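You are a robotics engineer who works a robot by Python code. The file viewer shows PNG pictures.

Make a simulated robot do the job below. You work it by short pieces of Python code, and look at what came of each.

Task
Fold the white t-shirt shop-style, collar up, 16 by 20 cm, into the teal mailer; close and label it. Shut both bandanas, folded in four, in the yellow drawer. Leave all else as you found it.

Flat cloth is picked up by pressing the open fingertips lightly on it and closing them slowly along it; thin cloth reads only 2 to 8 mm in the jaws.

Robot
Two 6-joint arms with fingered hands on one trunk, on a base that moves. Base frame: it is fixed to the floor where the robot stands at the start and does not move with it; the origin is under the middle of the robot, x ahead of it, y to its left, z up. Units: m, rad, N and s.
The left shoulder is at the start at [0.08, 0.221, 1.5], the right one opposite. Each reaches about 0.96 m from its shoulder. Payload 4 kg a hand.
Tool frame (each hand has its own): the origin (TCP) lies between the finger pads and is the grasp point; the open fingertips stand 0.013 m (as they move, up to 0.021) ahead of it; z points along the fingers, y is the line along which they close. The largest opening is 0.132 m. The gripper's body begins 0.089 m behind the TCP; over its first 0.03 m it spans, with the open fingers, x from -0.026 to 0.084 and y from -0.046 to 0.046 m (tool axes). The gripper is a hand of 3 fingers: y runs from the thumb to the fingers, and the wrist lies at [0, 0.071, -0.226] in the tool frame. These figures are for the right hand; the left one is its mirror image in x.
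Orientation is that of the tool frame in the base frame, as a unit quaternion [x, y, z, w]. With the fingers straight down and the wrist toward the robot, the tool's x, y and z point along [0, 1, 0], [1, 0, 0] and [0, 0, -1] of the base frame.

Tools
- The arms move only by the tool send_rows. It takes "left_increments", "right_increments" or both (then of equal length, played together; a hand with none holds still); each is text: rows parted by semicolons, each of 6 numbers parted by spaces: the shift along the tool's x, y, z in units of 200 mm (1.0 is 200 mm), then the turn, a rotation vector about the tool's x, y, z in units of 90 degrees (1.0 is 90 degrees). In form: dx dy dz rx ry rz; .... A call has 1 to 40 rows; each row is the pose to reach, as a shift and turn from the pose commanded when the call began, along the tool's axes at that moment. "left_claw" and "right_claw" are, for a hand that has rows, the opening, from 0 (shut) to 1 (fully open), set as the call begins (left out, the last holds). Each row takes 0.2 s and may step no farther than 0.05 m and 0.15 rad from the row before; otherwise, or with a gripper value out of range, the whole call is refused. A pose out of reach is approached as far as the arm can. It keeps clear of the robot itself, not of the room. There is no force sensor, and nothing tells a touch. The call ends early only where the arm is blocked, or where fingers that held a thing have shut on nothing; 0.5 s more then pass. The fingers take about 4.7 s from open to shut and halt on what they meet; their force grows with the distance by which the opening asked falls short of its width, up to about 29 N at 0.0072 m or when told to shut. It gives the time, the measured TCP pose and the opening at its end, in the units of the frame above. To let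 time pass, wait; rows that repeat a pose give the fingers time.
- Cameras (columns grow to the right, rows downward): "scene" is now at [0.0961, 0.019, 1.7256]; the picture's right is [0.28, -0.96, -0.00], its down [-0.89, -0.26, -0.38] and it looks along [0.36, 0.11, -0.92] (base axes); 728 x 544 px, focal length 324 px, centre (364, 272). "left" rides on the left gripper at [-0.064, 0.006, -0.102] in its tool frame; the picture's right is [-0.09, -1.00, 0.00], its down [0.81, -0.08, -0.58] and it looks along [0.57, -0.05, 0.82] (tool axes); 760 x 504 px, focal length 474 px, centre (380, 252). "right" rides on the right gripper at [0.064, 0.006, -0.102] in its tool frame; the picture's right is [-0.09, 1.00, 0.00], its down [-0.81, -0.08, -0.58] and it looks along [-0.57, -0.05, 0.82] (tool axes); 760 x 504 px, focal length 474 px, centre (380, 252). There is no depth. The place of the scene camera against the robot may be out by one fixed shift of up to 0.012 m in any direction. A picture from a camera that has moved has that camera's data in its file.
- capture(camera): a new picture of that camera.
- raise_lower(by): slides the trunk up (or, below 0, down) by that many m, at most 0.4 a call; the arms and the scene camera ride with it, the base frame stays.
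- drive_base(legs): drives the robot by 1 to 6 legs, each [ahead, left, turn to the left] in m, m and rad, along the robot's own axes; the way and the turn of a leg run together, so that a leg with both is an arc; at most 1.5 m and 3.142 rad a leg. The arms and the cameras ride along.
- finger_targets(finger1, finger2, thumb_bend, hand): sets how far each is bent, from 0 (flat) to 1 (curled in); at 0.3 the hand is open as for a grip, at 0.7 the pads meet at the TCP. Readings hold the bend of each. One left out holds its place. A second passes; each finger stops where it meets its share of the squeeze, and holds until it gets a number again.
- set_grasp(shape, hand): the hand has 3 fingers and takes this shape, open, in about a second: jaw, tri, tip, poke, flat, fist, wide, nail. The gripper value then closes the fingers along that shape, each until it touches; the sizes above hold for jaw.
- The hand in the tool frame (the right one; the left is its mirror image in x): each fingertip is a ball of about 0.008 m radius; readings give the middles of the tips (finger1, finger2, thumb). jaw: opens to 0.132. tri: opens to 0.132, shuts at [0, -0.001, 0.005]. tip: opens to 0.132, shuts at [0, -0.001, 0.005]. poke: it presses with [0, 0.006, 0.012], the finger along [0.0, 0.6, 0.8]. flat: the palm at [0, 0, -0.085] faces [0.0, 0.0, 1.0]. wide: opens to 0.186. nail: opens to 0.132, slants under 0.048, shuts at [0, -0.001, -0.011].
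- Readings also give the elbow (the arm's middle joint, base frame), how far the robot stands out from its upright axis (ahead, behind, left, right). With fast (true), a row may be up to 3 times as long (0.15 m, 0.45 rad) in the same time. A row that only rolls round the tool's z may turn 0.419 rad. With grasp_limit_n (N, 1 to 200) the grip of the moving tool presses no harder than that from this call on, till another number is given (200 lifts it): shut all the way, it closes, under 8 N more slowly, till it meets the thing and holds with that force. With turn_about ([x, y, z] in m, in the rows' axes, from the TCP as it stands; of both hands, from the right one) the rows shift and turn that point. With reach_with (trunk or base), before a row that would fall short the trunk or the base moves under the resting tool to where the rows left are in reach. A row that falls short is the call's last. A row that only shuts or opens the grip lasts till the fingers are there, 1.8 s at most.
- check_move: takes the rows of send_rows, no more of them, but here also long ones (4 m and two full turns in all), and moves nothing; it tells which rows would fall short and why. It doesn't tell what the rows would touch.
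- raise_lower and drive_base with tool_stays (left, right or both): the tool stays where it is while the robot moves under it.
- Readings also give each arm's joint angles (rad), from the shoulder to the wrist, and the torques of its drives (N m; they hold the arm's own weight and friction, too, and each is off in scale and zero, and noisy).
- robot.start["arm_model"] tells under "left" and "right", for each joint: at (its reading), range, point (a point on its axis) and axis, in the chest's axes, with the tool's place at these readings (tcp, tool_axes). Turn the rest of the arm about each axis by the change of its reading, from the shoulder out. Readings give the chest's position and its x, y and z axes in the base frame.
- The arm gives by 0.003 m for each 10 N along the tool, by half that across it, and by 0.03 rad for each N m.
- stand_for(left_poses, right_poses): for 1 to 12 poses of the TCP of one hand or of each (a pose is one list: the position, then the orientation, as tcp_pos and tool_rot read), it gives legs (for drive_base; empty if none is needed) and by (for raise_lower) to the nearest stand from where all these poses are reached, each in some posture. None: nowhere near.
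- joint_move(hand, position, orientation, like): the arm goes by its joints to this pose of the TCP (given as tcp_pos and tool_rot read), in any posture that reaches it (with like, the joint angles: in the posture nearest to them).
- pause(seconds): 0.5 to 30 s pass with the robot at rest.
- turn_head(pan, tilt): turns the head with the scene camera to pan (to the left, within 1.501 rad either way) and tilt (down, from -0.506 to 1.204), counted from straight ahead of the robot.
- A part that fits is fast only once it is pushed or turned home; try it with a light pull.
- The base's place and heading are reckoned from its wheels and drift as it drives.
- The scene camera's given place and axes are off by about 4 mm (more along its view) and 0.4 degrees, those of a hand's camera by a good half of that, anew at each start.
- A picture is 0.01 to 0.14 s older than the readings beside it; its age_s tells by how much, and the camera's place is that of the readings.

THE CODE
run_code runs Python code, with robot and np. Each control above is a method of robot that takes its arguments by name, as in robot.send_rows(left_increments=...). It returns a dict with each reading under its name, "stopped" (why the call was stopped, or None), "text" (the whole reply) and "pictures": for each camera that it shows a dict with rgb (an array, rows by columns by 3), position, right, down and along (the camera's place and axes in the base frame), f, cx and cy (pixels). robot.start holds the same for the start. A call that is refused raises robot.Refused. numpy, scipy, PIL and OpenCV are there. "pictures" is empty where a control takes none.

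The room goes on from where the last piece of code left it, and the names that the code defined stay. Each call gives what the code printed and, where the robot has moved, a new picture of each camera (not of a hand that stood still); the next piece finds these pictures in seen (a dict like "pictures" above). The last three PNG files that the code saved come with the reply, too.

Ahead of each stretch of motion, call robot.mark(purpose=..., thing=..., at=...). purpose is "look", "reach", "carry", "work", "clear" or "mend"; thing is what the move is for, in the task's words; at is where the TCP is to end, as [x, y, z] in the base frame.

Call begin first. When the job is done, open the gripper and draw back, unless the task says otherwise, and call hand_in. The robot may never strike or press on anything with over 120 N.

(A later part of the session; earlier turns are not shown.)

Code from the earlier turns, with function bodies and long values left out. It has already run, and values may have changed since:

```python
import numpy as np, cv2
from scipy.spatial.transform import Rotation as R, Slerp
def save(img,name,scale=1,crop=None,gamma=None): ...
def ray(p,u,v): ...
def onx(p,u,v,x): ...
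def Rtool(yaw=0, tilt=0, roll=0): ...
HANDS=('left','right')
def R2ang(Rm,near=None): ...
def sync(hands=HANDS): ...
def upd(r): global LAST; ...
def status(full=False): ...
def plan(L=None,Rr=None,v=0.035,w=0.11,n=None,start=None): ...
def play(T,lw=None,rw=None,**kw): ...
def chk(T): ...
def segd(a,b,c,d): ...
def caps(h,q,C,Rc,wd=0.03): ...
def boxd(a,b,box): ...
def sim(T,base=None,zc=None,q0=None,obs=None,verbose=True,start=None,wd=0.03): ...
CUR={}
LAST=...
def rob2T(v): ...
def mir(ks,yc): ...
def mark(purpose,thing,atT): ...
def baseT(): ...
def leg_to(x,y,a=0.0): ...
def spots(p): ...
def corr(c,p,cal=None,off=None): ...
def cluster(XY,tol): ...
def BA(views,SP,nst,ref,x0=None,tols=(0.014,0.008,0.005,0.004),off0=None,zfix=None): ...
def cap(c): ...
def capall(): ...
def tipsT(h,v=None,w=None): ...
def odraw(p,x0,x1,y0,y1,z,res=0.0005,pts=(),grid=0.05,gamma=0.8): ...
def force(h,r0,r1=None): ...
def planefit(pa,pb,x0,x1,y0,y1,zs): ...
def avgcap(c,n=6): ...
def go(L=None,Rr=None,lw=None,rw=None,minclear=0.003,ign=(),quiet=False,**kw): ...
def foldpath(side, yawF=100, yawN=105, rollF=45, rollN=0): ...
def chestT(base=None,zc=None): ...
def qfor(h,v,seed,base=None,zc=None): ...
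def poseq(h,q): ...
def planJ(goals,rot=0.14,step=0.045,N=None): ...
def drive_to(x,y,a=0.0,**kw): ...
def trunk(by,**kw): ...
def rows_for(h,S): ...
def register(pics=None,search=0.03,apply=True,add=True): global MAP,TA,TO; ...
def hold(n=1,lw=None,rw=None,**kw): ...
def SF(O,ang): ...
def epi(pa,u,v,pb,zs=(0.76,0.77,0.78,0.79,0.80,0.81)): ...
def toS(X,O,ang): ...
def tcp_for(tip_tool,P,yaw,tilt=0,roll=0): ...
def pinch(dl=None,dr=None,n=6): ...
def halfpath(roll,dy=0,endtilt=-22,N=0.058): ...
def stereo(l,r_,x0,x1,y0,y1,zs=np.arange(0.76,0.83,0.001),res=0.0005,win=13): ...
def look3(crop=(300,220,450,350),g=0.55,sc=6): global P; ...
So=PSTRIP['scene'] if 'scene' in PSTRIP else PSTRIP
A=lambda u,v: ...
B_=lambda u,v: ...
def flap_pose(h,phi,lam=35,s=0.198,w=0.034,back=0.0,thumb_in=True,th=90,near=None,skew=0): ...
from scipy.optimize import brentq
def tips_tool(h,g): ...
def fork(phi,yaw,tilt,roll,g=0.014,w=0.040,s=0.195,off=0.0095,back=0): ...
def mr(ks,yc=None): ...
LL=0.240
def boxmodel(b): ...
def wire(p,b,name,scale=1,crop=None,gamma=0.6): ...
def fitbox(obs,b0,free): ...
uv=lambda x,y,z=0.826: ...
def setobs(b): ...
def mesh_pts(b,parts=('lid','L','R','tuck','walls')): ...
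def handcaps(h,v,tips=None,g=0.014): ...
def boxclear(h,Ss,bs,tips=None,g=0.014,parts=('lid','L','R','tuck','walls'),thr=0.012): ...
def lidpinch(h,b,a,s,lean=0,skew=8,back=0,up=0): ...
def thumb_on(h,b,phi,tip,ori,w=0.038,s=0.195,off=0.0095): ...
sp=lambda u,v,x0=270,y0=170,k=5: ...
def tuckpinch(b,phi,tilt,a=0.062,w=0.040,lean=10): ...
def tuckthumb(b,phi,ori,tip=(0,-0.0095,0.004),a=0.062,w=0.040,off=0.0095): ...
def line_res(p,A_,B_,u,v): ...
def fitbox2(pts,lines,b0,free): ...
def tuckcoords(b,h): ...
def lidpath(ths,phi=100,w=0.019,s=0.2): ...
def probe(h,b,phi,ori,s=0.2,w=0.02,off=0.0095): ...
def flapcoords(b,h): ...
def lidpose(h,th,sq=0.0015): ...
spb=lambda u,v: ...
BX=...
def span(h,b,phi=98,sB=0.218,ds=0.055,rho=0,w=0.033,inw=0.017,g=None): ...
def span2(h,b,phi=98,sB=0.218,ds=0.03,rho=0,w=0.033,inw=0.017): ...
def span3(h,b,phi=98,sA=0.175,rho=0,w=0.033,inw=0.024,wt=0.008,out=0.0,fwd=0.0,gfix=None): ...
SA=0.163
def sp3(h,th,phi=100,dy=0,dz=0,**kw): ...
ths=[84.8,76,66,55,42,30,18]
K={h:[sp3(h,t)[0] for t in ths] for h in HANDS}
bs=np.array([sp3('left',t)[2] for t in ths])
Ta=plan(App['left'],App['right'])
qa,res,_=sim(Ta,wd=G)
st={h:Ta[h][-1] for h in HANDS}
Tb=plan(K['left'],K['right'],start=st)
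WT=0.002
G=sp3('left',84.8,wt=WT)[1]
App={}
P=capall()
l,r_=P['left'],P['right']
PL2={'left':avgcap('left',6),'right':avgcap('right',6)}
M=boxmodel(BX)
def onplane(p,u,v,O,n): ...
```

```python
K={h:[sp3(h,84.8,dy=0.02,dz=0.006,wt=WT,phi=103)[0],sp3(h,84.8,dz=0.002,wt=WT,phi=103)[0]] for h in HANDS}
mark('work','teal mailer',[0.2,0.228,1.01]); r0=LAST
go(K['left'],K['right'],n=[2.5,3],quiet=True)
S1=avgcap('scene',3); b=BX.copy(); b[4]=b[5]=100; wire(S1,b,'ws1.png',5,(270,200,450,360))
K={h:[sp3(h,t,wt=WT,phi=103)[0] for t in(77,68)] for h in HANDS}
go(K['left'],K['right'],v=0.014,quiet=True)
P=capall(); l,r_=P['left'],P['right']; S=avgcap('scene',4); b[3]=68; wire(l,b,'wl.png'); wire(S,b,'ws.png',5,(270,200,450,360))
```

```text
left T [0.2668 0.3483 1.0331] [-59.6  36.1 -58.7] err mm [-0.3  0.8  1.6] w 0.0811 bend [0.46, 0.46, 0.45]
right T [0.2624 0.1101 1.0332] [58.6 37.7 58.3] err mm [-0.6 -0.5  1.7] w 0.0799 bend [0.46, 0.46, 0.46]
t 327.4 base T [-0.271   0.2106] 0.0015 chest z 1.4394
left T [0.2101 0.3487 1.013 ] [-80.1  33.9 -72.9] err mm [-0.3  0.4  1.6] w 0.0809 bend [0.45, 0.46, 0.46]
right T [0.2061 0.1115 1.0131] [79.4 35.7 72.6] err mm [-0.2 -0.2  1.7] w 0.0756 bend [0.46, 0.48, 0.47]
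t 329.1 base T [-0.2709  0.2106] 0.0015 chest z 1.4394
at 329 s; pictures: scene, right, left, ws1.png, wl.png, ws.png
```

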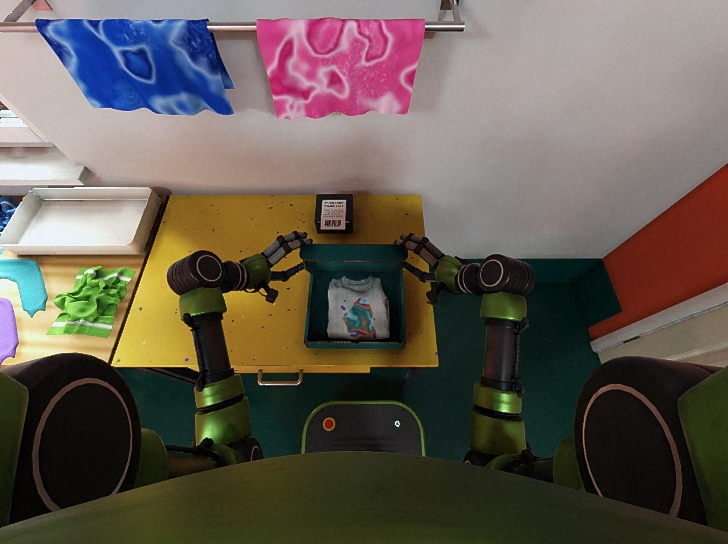

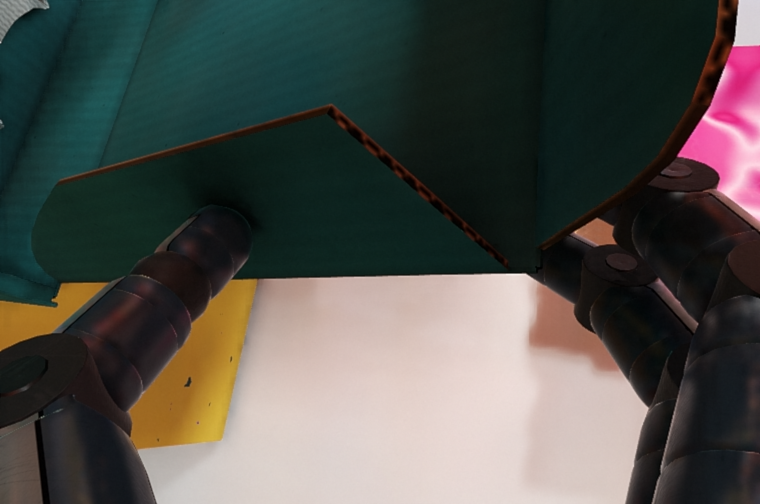

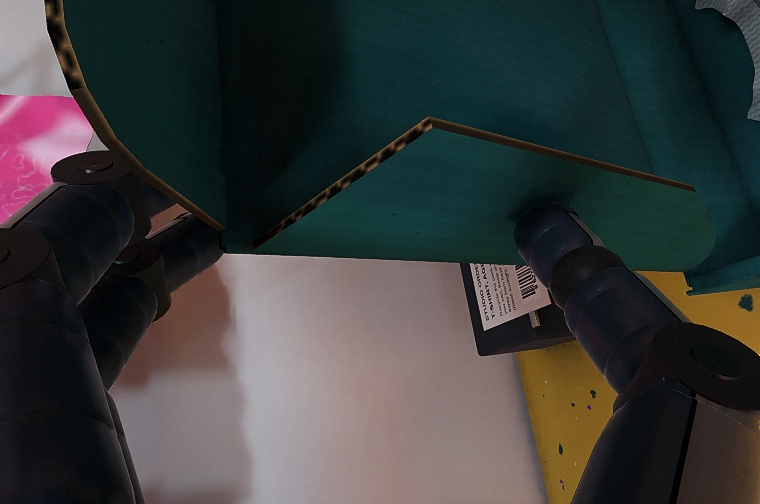

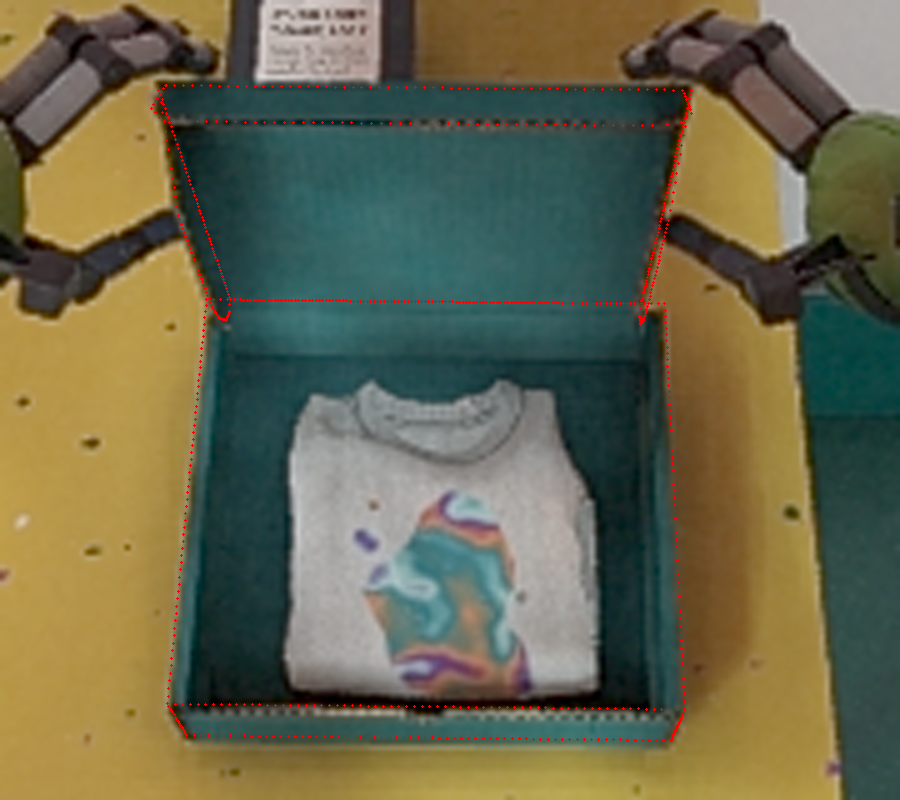

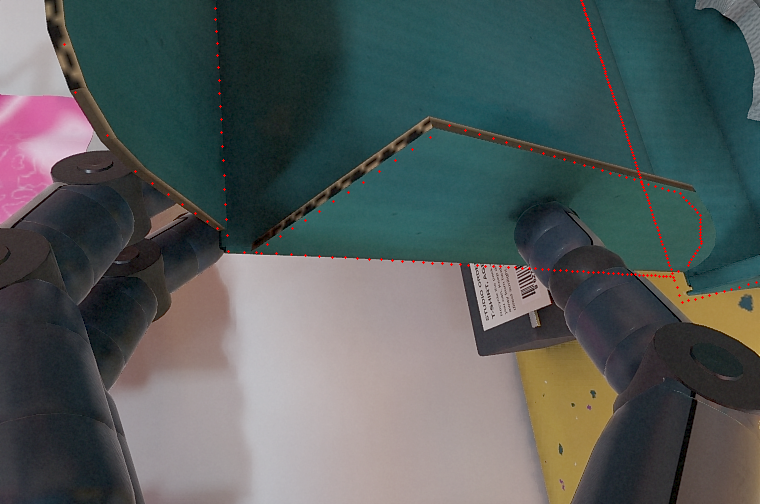

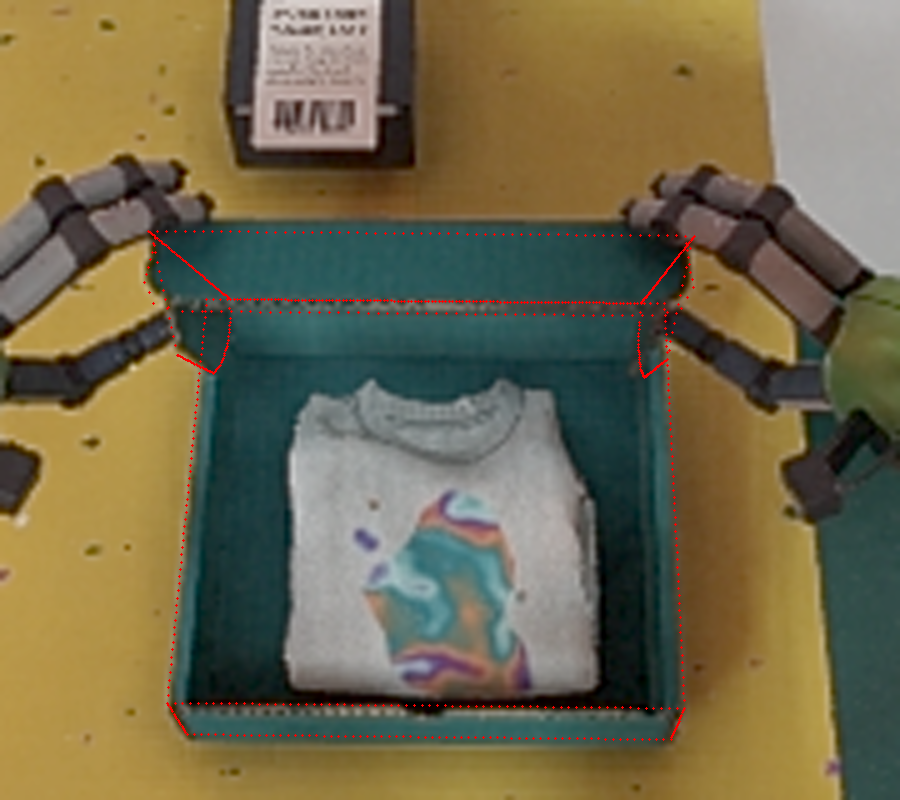

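```python
K={h:[sp3(h,t,wt=WT,phi=103)[0] for t in(59,50,42)] for h in HANDS}
mark('work','teal mailer',[0.14,0.228,0.955])
go(K['left'],K['right'],v=0.016,quiet=True)
P=capall(); l,r_=P['left'],P['right']; S=avgcap('scene',4); b[3]=42; wire(l,b,'wl.png'); wire(r_,b,'wr.png'); wire(S,b,'ws.png',5,(270,200,450,360))
```

```text
left T [0.1388 0.3492 0.9561] [-107.9   24.1  -84.3] err mm [-0.5  0.4  1.9] w 0.0809 bend [0.45, 0.46, 0.46]
right T [0.1392 0.1126 0.9613] [105.5  26.7  83.8] err mm [ 4.  -1.1  7.1] w 0.0763 bend [0.47, 0.48, 0.47]
t 331.4 base T [-0.2709  0.2106] 0.0015 chest z 1.4394
at 332 s; pictures: scene, right, left, wl.png, wr.png, ws.png
```

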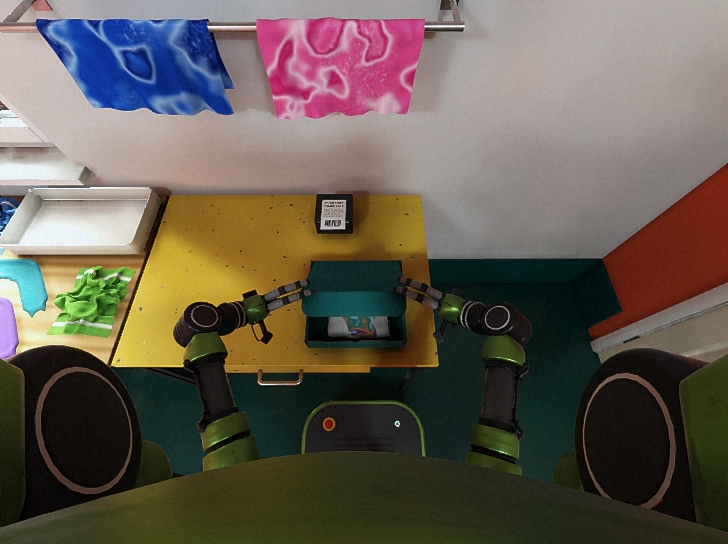

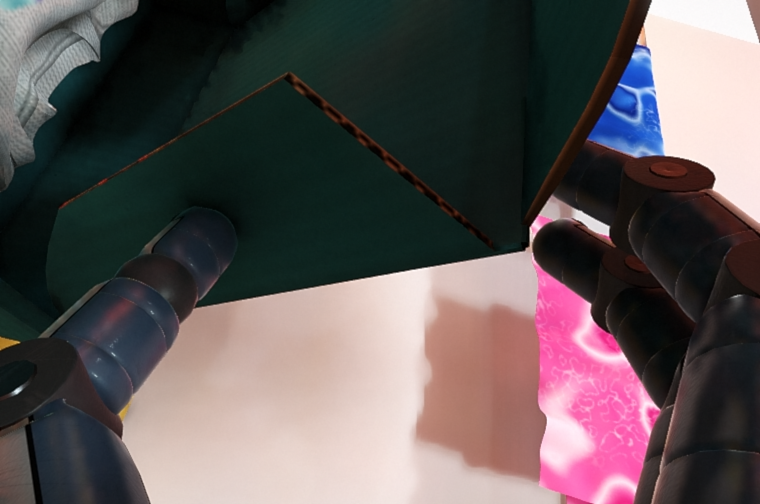

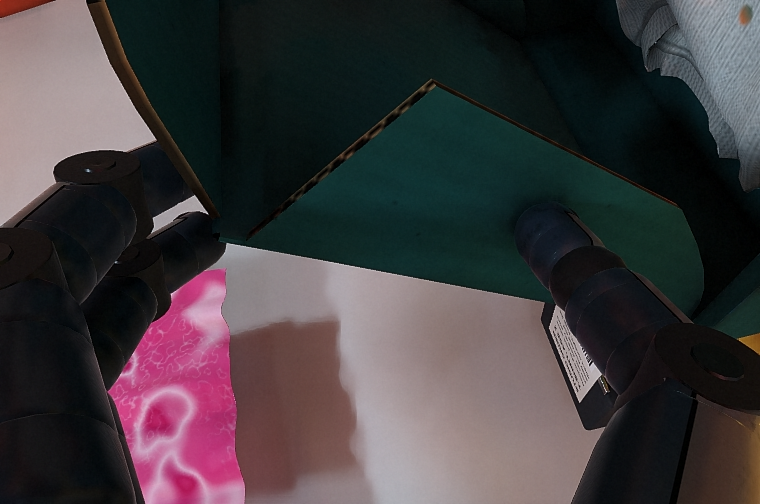

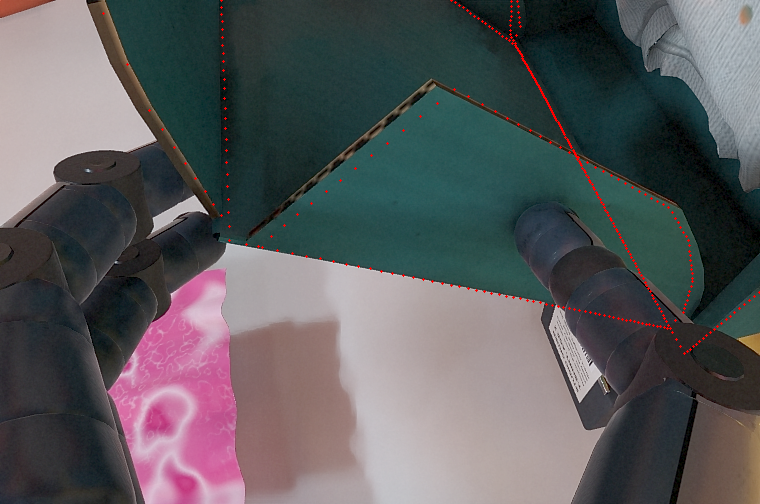

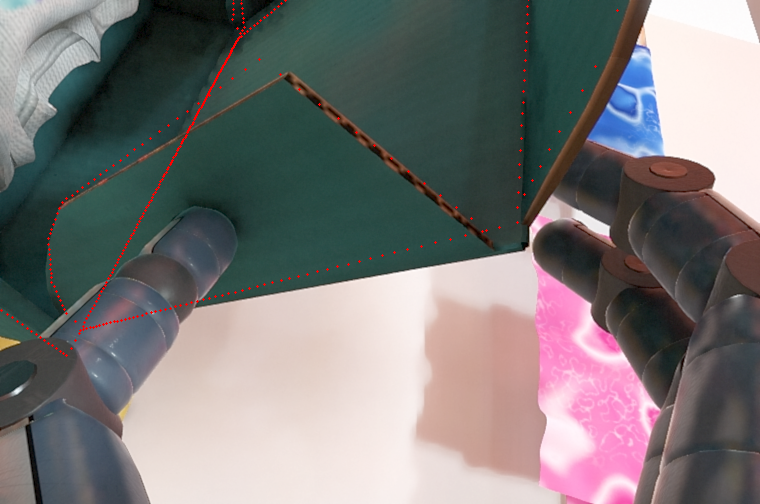

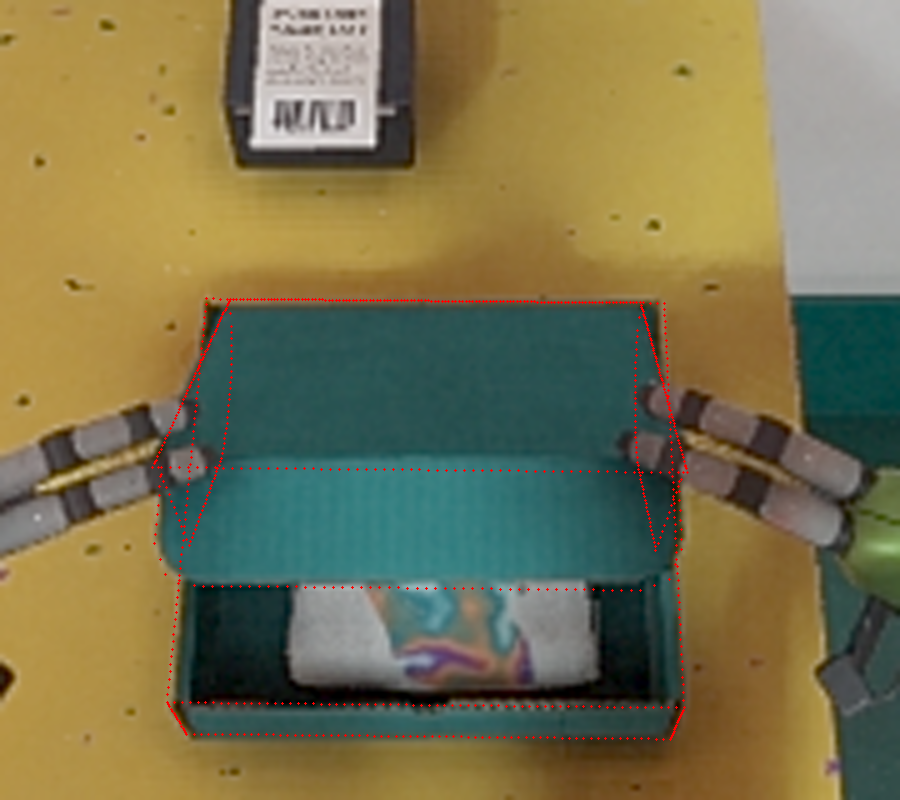

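```python
print(LAST['text'][:300]); print([ln for ln in LAST['text'].split('\n') if not ln.startswith(('left_','right_'))]); status(True); print(LAST['right_elbow'],LAST['left_elbow'])
K={h:[sp3(h,t,wt=WT,phi=103)[0] for t in(42,34,26,18)] for h in HANDS}
Tn=plan(K['left'],K['right'],v=0.016); sim(Tn); chk(Tn)
```

```text
t: 331.4
left_tcp_pos: [0.4235, 0.2278, 0.9561]
left_tool_rot: [0.734, 0.077, 0.298, 0.605]
left_gripper_width: 0.0809
left_shape: jaw
left_bend: [0.45, 0.46, 0.46]
left_fingertips: [[-0.0122, 0.0485, 0.0047], [0.0115, 0.0479, 0.0051], [-0.0004, -0.0491, 0.0034]]
left_joint angles: [0.445, -0.367, 0
['t: 331.4', "right hand out of reach, approached as far as the arm can: row 7 (row 7: the arm would meet the robot's body; short by 0.008 m and 0.035 rad)", "left joints allow a turn about the tool's z of: [0.175, -1.047]", "right joints allow a turn about the tool's z of: [1.222, 0.0]", 'trunk travel left (down, up): [-0.692, 0.148]', 'robot x, y, heading: [0.037, 0.0336, 0.141]', 'stands out: [0.44, 0.29, 0.39, 0.35]', 'chest position: [0.0343, 0.0355, 1.4394]', 'chest axes: [[0.9903, 0.139, -0.0005], [-0.139, 0.9903, 0.0001], [0.0005, -0.0001, 1.0]]', 'head pan, tilt: [0.002, 1.101]']
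left T [0.1388 0.3492 0.9561] [-107.9   24.1  -84.3] err mm [-0.5  0.4  1.9] w 0.0809 bend [0.45, 0.46, 0.46]
   q [0.445, -0.367, 0.0, 1.951, 0.815, -1.372, -1.85] tau [-1.22, 2.67, -1.57, 6.22, 0.3, -0.41, -0.17] tips [[-0.0122, 0.0485, 0.0047], [0.0115, 0.0479, 0.0051], [-0.0004, -0.0491, 0.0034]]
right T [0.1392 0.1126 0.9613] [105.5  26.7  83.8] err mm [ 4.  -1.1  7.1] w 0.0763 bend [0.47, 0.48, 0.47]
   q [0.29, -0.422, 0.0, 2.011, 0.763, -1.253, -1.674] tau [-1.12, 1.82, 2.35, 7.07, 1.49, 0.32, -0.08] tips [[0.012, 0.0449, 0.0054], [-0.0122, 0.0449, 0.0058], [-0.0002, -0.0483, 0.0039]]
t 331.4 base T [-0.2709  0.2106] 0.0015 chest z 1.4394
[0.026, -0.154, 1.082] [0.0, 0.211, 1.076]
rows 7
  left {'err': 0.0, 'marg': 0.435, 'dq': 0.164, 'j4': 1.695, 'at': (6, 7)} q [ 0.55 -0.37  0.    1.7   1.02 -1.24 -2.57]
  right {'err': 0.0, 'marg': 0.526, 'dq': 0.173, 'j4': 1.748, 'at': (6, 7)} q [ 0.38 -0.45  0.    1.75  1.04 -1.05 -2.48]
  clear {'table': (0.072, 6, 'left', 'cam')}
right hand would fall short: row 2, 3, 4, 5, 6, 7 (row 2: the arm would meet the robot's body; short by 0.011 m and 0.052 rad; the last pose is in reach with the trunk moved by 0.05 m; with reach_with the robot looks for a place from which the rows are in reach)
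left fingertips at the last pose, as now bent (base frame): [[0.351, 0.197, 0.908], [0.369, 0.204, 0.923], [0.417, 0.234, 0.844]]
right fingertips at the last pose, as now bent (base frame): [[0.38, 0.006, 0.915], [0.398, 0.005, 0.93], [0.448, -0.013, 0.849]]
at 332 s; pictures: scene
```

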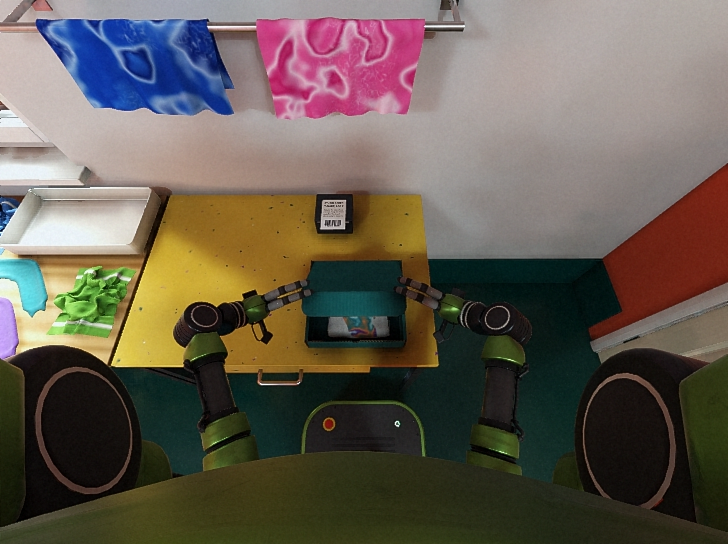

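```python
bn=np.array([-0.36,0.226,0.0]); sync()
Tn=plan(K['left'],K['right'],v=0.016); sim(Tn,base=bn)
mark('work','teal mailer',[0.139,0.228,0.956])
drive_to(*bn,tool_stays='both')
P=capall(); x=register(P,add=False); status()
P=capall(); l,r_=P['left'],P['right']; S=avgcap('scene',4); b[3]=42; wire(l,b,'wl.png'); wire(r_,b,'wr.png'); wire(S,b,'ws.png',5,(270,180,450,340))
```

```text
rows 8
  left {'err': 0.0, 'marg': 0.581, 'dq': 0.202, 'j4': 1.545, 'at': (7, 7)} q [ 0.35 -0.18  0.    1.54  1.01 -1.09 -2.42]
  right {'err': 0.0, 'marg': 0.624, 'dq': 0.221, 'j4': 1.582, 'at': (7, 7)} q [ 0.31 -0.22  0.    1.58  1.01 -1.03 -2.38]
  clear {'table': (0.072, 7, 'left', 'cam')}
left T [0.1397 0.3481 0.9558] [-107.7   23.8  -84.4] err mm [0. 0. 0.] w 0.0787 bend [0.46, 0.46, 0.47]
right T [0.1396 0.1123 0.9607] [105.3  27.   83.8] err mm [0. 0. 0.] w 0.0792 bend [0.46, 0.46, 0.46]
t 334.2 base T [-0.3614  0.2298] -0.0055 chest z 1.4394
register: 14 of 21 spots, shift mm [ 1.2 -0.2] deg 0.07 rms mm 0.8
left T [0.141  0.3477 0.9558] [-107.7   23.9  -84.4] err mm [0. 0. 0.] w 0.0787 bend [0.46, 0.46, 0.47]
right T [0.1412 0.1118 0.9607] [105.4  26.9  83.8] err mm [0. 0. 0.] w 0.0792 bend [0.46, 0.46, 0.46]
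t 334.2 base T [-0.36    0.2287] -0.0042 chest z 1.4394
at 334 s; pictures: scene, wl.png, wr.png, ws.png
```

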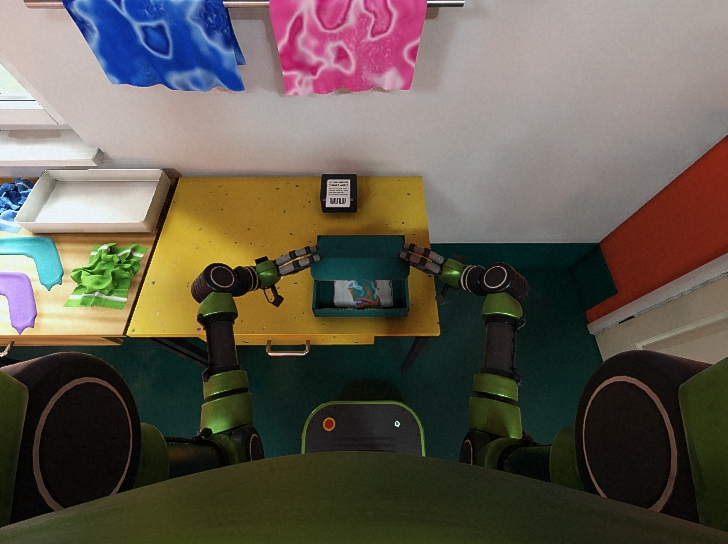

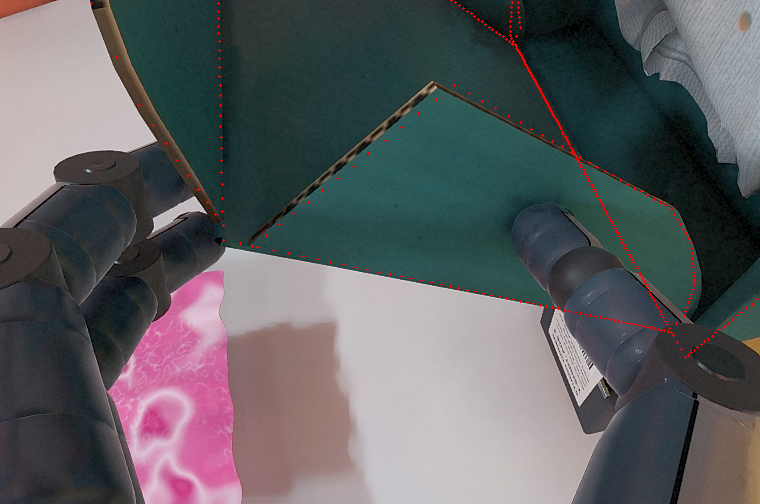

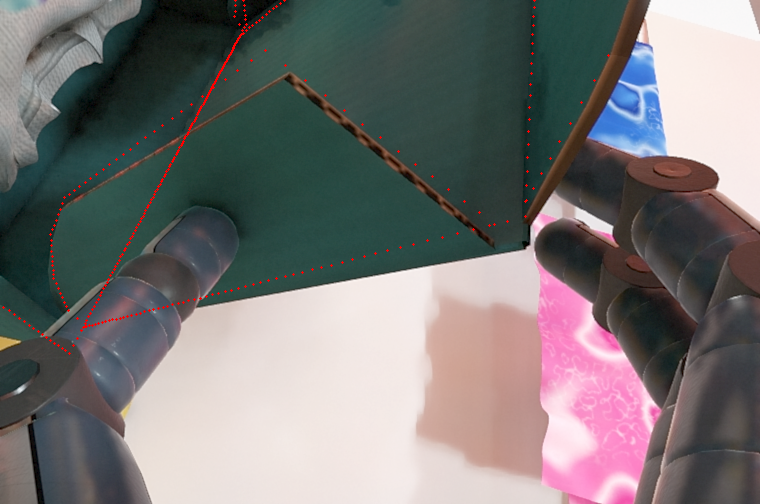

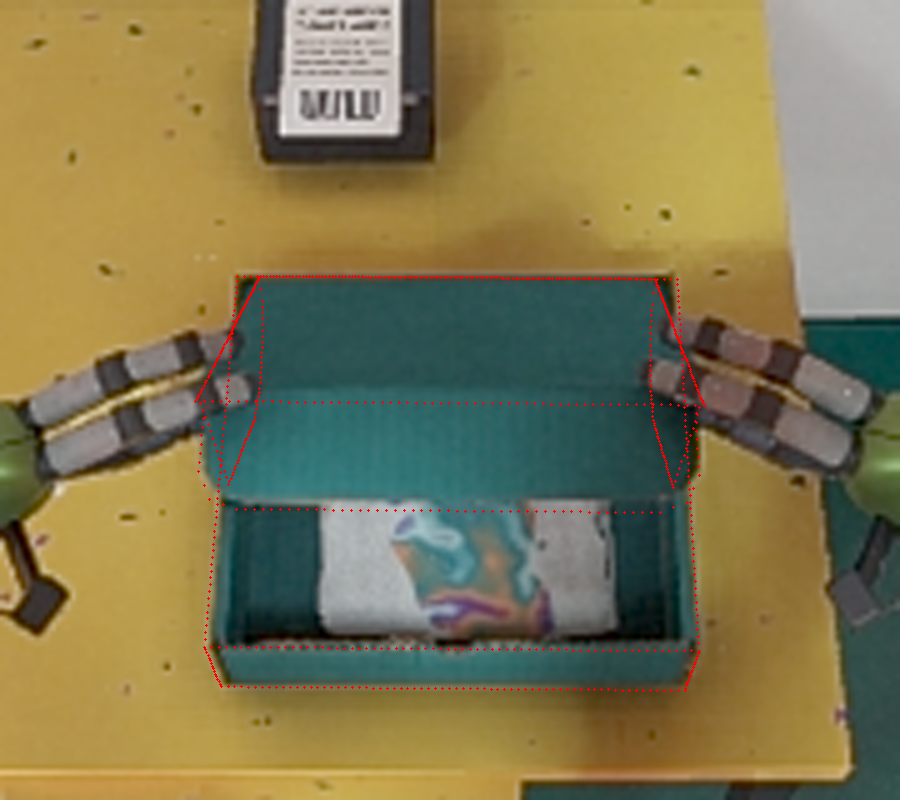

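```python
BX[0]+=0.002
K={h:[sp3(h,t,wt=WT,phi=102)[0] for t in(35,27,19)] for h in HANDS}
Tn=plan(K['left'],K['right'],v=0.014); chk(Tn)
mark('work','teal mailer',[0.10,0.228,0.88])
go(K['left'],K['right'],v=0.014,quiet=True); print([ln for ln in LAST['text'].split('\n') if 'reach' in ln])
P=capall(); l,r_=P['left'],P['right']; S=avgcap('scene',4); b=BX.copy(); b[3]=19; b[4]=b[5]=98; wire(l,b,'wl.png'); wire(r_,b,'wr.png'); wire(S,b,'ws.png',5,(270,180,450,340))
```

```text
every row is in reach
left fingertips at the last pose, as now bent (base frame): [[0.353, 0.2, 0.91], [0.37, 0.205, 0.926], [0.416, 0.235, 0.846]]
right fingertips at the last pose, as now bent (base frame): [[0.377, 0.005, 0.91], [0.396, 0.005, 0.925], [0.448, -0.014, 0.845]]
left T [0.104  0.3492 0.8824] [-129.4   15.3  -83.7] err mm [-0.6  0.6 -0. ] w 0.0804 bend [0.46, 0.46, 0.45]
right T [0.0998 0.1147 0.8824] [129.   17.2  83.7] err mm [-0.7 -0.5 -0. ] w 0.0797 bend [0.46, 0.46, 0.46]
t 336.3 base T [-0.36    0.2287] -0.0042 chest z 1.4394
[]
at 336 s; pictures: scene, right, left, wl.png, wr.png, ws.png
```

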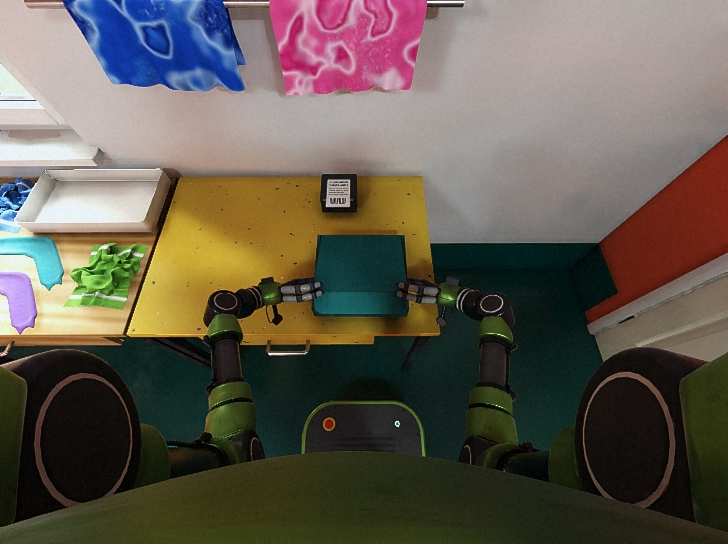

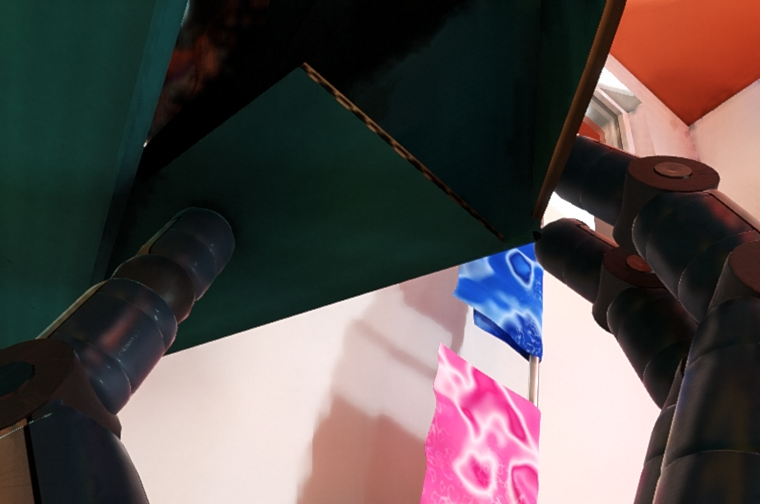

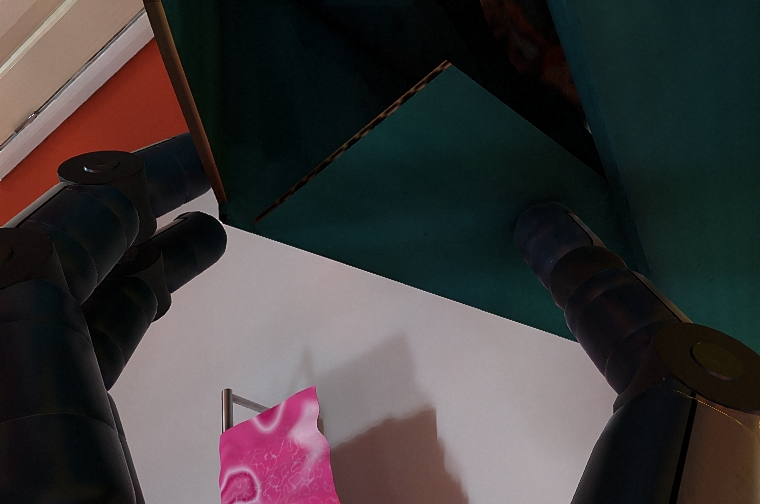

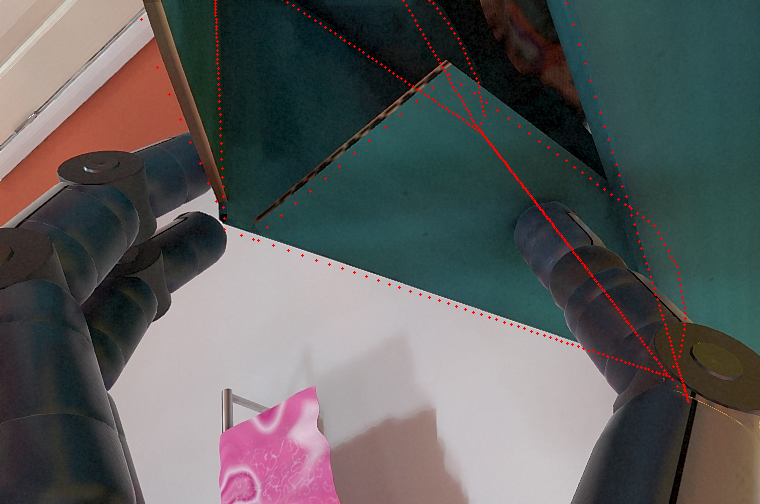

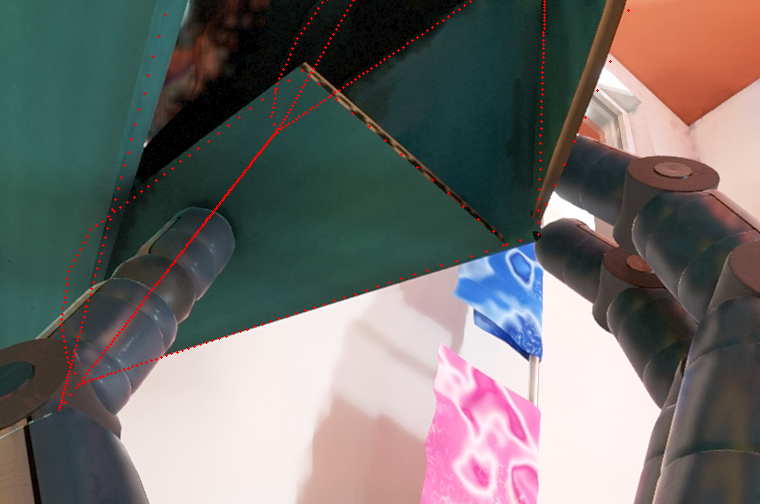

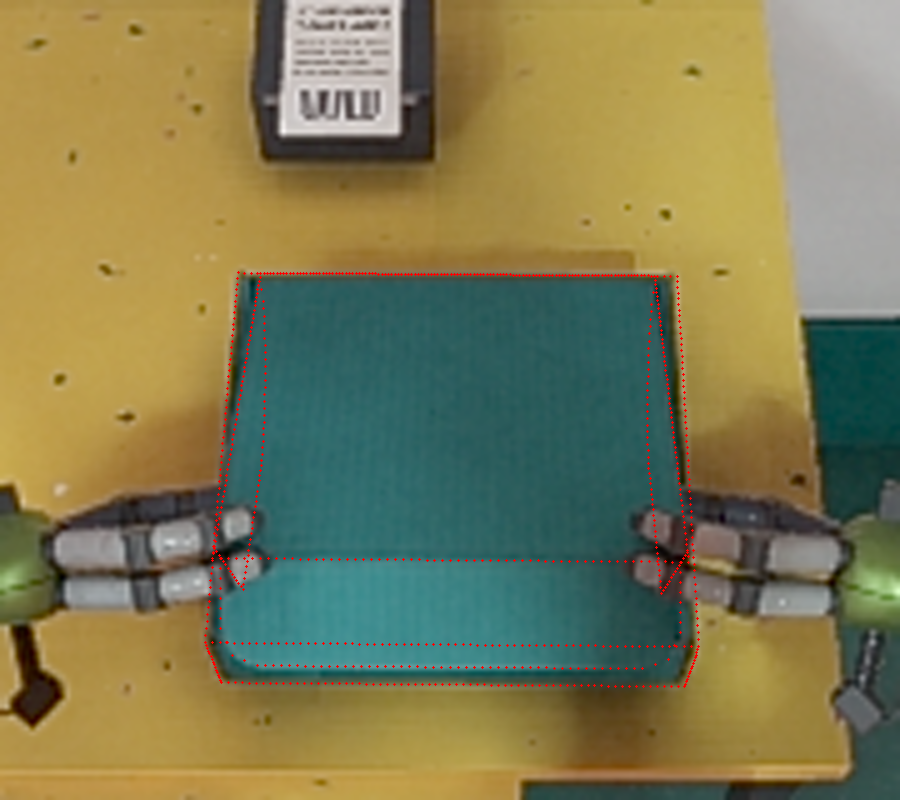

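```python
BX[3]=19; BX[4]=BX[5]=91; BX[6]=48
def backstop(b,g=0.125,a=-0.035,gap=0.0,up=0.0,lift=0.0,zt=0.806,lean=12,yawoff=0):
    M=boxmodel(b); tt=tips_tool('right',g)
    Th=M['H']+(0.0105+gap)*M['ex']+a*M['ey']; Th[2]=zt
    def pose(t):
        Rm=R.from_euler('z',b[2]+yawoff,degrees=True).as_matrix()@R.from_euler('y',-t,degrees=True).as_matrix()@R.from_euler('x',lean,degrees=True).as_matrix()@Rtool(180,0,0)
        return Th-Rm@tt[2],Rm
    f=lambda t:((pose(t)[0]+tt[:2]@pose(t)[1].T-M['H'])@M['o']).min()-0.0095-lift
    t=brentq(f,-60,10); p,Rm=pose(t); return np.r_[p+[0,0,up],R2ang(Rm,[180,0,0])]
def tuckpush(b,phi,g=0.08,a=0.04,w=0.035,off=0.0095,lift=0.002,lean=10,tmin=8,yawoff=0):
    b=np.array(b,float); b[6]=phi; M=boxmodel(b); tt=tips_tool('left',g); Fm=M['H']+LL*M['e']+a*M['ey']+w*M['dt']+off*M['nt']
    def pose(t):
        Rm=R.from_euler('z',b[2]+yawoff,degrees=True).as_matrix()@R.from_euler('y',-t,degrees=True).as_matrix()@R.from_euler('x',-lean,degrees=True).as_matrix()@Rtool(180,0,0)
        return Fm-Rm@tt[:2].mean(0),Rm
    f=lambda t:(pose(t)[0]+pose(t)[1]@tt[2]-M['H'])@M['o']-0.0095-lift
    t=max(brentq(f,-40,60),tmin); p,Rm=pose(t); return np.r_[p,R2ang(Rm,[-180,0,0])],b
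c=CUR['right'].copy(); rb=backstop(BX,gap=0.012,lift=0.002); print(rb)
Rk=[c+[0,-0.010,0,0,0,0],c+[0.005,-0.045,0.022,3,0,-6],[0.19,0.10,0.955,160,-8,42],backstop(BX,gap=0.014,up=0.055),rb,backstop(BX,gap=0.001,lift=0.0005)]
cl=CUR['left'].copy(); Lk=[cl+[0,0.008,0,0,0,0]]*6
Ta=plan(Lk,Rk); qa,_,_=sim(Ta,wd=0.125); chk(Ta); boxclear('right',Ta['right'][3:],BX,g=0.11); boxclear('right',Rk[-1:],BX,g=0.125)
st={h:Ta[h][-1] for h in HANDS}
lp=tuckpush(BX,48,off=0.016,lift=0.006)[0]; print(lp)
Lk2=[cl+[0,0.045,0.022,-3,0,6],[0.075,0.36,0.955,-158,10,-45],lp+[0,0.01,0.035,0,0,-3],lp]
Tb=plan(Lk2,None,start=st); qb,_,_=sim(Tb,q0=qa,wd=0.1); boxclear('left',Tb['left'],BX,g=0.08)
PS=[]
for th,ph in[(19,48),(18,68),(16.5,86),(15,104),(10,103)]:
    b=BX.copy(); b[3]=th; v,b=tuckpush(b,ph); PS.append((v,backstop(b),b))
Tc={'left':np.array([p[0] for p in PS]),'right':np.array([p[1] for p in PS])}; sim(Tc,q0=qb,wd=0.1); print(np.round(Tc['left'],3),np.round(Tc['right'],3))
boxclear('left',Tc['left'],np.array([p[2] for p in PS]),g=0.08)
```

```text
[  0.2607   0.1933   0.8449 172.1228 -28.8009  14.289 ]
rows 19
  left {'err': 0.0, 'marg': 0.605, 'dq': 0.033, 'j4': 1.555, 'at': (1, 7)} q [ 0.37 -0.18  0.    1.56  1.   -1.11 -2.4 ]
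  right {'err': 0.0, 'marg': 0.192, 'dq': 0.188, 'j4': 0.626, 'at': (17, 7)} q [-0.24  0.69  0.    0.7   0.12 -1.18 -2.8 ]
  clear {'table': (0.077, 18, 'left', 'cam')}
every row is in reach
left fingertips at the last pose, as now bent (base frame): [[0.353, 0.208, 0.91], [0.369, 0.213, 0.926], [0.416, 0.243, 0.846]]
right fingertips at the last pose, as now bent (base frame): [[0.51, 0.073, 0.864], [0.51, 0.097, 0.867], [0.594, 0.095, 0.817]]
right near box: {'f1tip-lid': (0.0007, 15), 'f1d-lid': (0.0088, 15), 'f2tip-lid': (0.0045, 15), 'thtip-lid': (0.0075, 15), 'thtip-walls': (-0.0033, 15), 'thd-lid': (0.0023, 15), 'thd-walls': (0.0019, 15), 'thm-lid': (0.0058, 15), 'thm-walls': (0.0055, 15)}
right near box: {'f1tip-lid': (0.0011, 0), 'f1d-lid': (0.0098, 0), 'f2tip-lid': (0.0055, 0), 'thtip-walls': (0.0035, 0), 'thd-lid': (0.0083, 0), 'thd-walls': (0.0055, 0), 'thm-lid': (0.0092, 0), 'thm-walls': (0.009, 0)}
[   0.0813    0.2731    0.9127 -182.3833    7.7027  -10.2298]
rows 17
  left {'err': 0.0, 'marg': 0.317, 'dq': 0.11, 'j4': 1.61, 'at': (13, 7)} q [-0.48 -0.23  0.    2.08 -0.25 -1.04 -2.59]
  clear {}
left near box: {'f1tip-lid': (0.0078, 0), 'f1tip-tuck': (0.0048, 16), 'f2tip-tuck': (0.0086, 16)}
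rows 5
  left {'err': 0.0, 'marg': 0.409, 'dq': 0.152, 'j4': 1.891, 'at': (0, 7)} q [-0.51 -0.29  0.    1.89 -0.49 -0.65 -2.37]
  right {'err': 0.0, 'marg': 0.202, 'dq': 0.125, 'j4': 0.712, 'at': (0, 7)} q [-0.26  0.53  0.    0.97  0.08 -1.15 -2.78]
  clear {'arms': (0.063, 4, 'th', 'f')}
[[   0.084    0.273    0.907 -182.383    7.703  -10.23 ]
 [   0.089    0.273    0.891 -182.383    7.703  -10.23 ]
 [   0.095    0.273    0.879 -182.937   10.712  -10.371]
 [   0.103    0.273    0.87  -183.466   13.517  -10.532]
 [   0.1      0.273    0.852 -184.43    18.417  -10.884]] [[  0.249   0.193   0.846 171.901 -29.557  14.411]
 [  0.249   0.194   0.845 172.152 -28.701  14.273]
 [  0.248   0.194   0.843 172.52  -27.413  14.077]
 [  0.247   0.194   0.842 172.881 -26.12   13.891]
 [  0.244   0.194   0.837 174.034 -21.768  13.345]]
left near box: {'f1tip-tuck': (-0.0015, 0), 'f1tip-walls': (-0.0052, 4), 'f1d-tuck': (0.0037, 3), 'f1d-walls': (0.0038, 4), 'f1m-tuck': (0.0087, 3), 'f2tip-tuck': (0.0008, 3), 'f2tip-walls': (-0.0006, 4), 'f2d-tuck': (0.0047, 3), 'f2d-walls': (0.008, 4), 'f2m-lid': (0.0117, 3), 'f2m-tuck': (0.0099, 3), 'thtip-lid': (0.003, 4), 'thd-lid': (0.0108, 4)}
at 336 s; pictures: scene
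```

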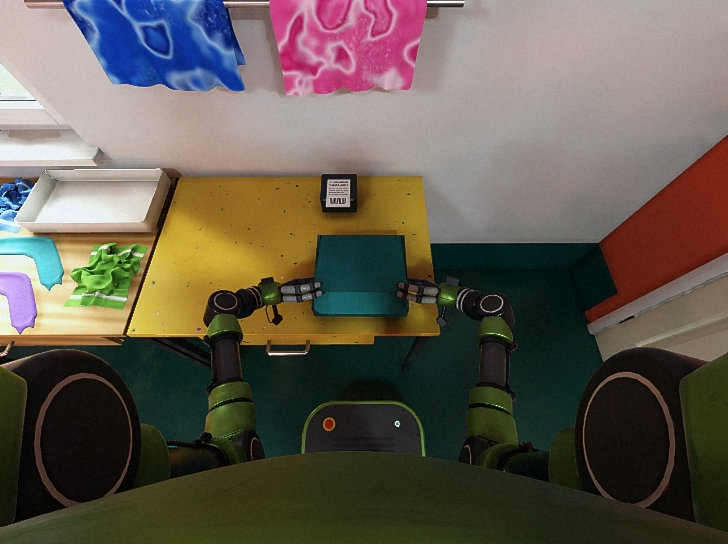

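```python
mark('reach','teal mailer',rb[:3])
go([cl+[0,0.007,0,0,0,0],cl+[0,0.008,0,0,0,0]],[c+[0,-0.010,0,0,0,0],c+[0.005,-0.05,0.022,3,0,-6]],n=[2,2.5],quiet=True)
go(None,[[0.19,0.10,0.955,160,-8,42],backstop(BX,gap=0.014,up=0.055),backstop(BX,gap=0.010,lift=0.002)],rw=0.125,quiet=True)
P=capall(); l,r_=P['left'],P['right']; S=avgcap('scene',4); b=BX.copy(); wire(l,b,'wl.png'); wire(r_,b,'wr.png'); wire(S,b,'ws.png',5,(270,180,450,340))
```

```text
left T [0.1036 0.3562 0.8825] [-129.3   15.2  -83.7] err mm [-0.9 -0.3  0.1] w 0.0816 bend [0.46, 0.46, 0.45]
right T [0.105  0.0653 0.9047] [132.2  17.2  77.8] err mm [-0.6  0.1  0.3] w 0.0804 bend [0.46, 0.46, 0.45]
t 338.0 base T [-0.36    0.2287] -0.0042 chest z 1.4394
left T [0.1037 0.357  0.8828] [-129.3   15.2  -83.7] err mm [-0.9  0.5  0.4] w 0.0811 bend [0.46, 0.46, 0.45]
right T [0.2585 0.1934 0.8451] [172.  -28.9  14.5] err mm [-0.4  0.1 -0.1] w 0.1243 bend [0.32, 0.32, 0.33]
t 342.1 base T [-0.36    0.2287] -0.0042 chest z 1.4394
at 342 s; pictures: scene, right, left, wl.png, wr.png, ws.png
```

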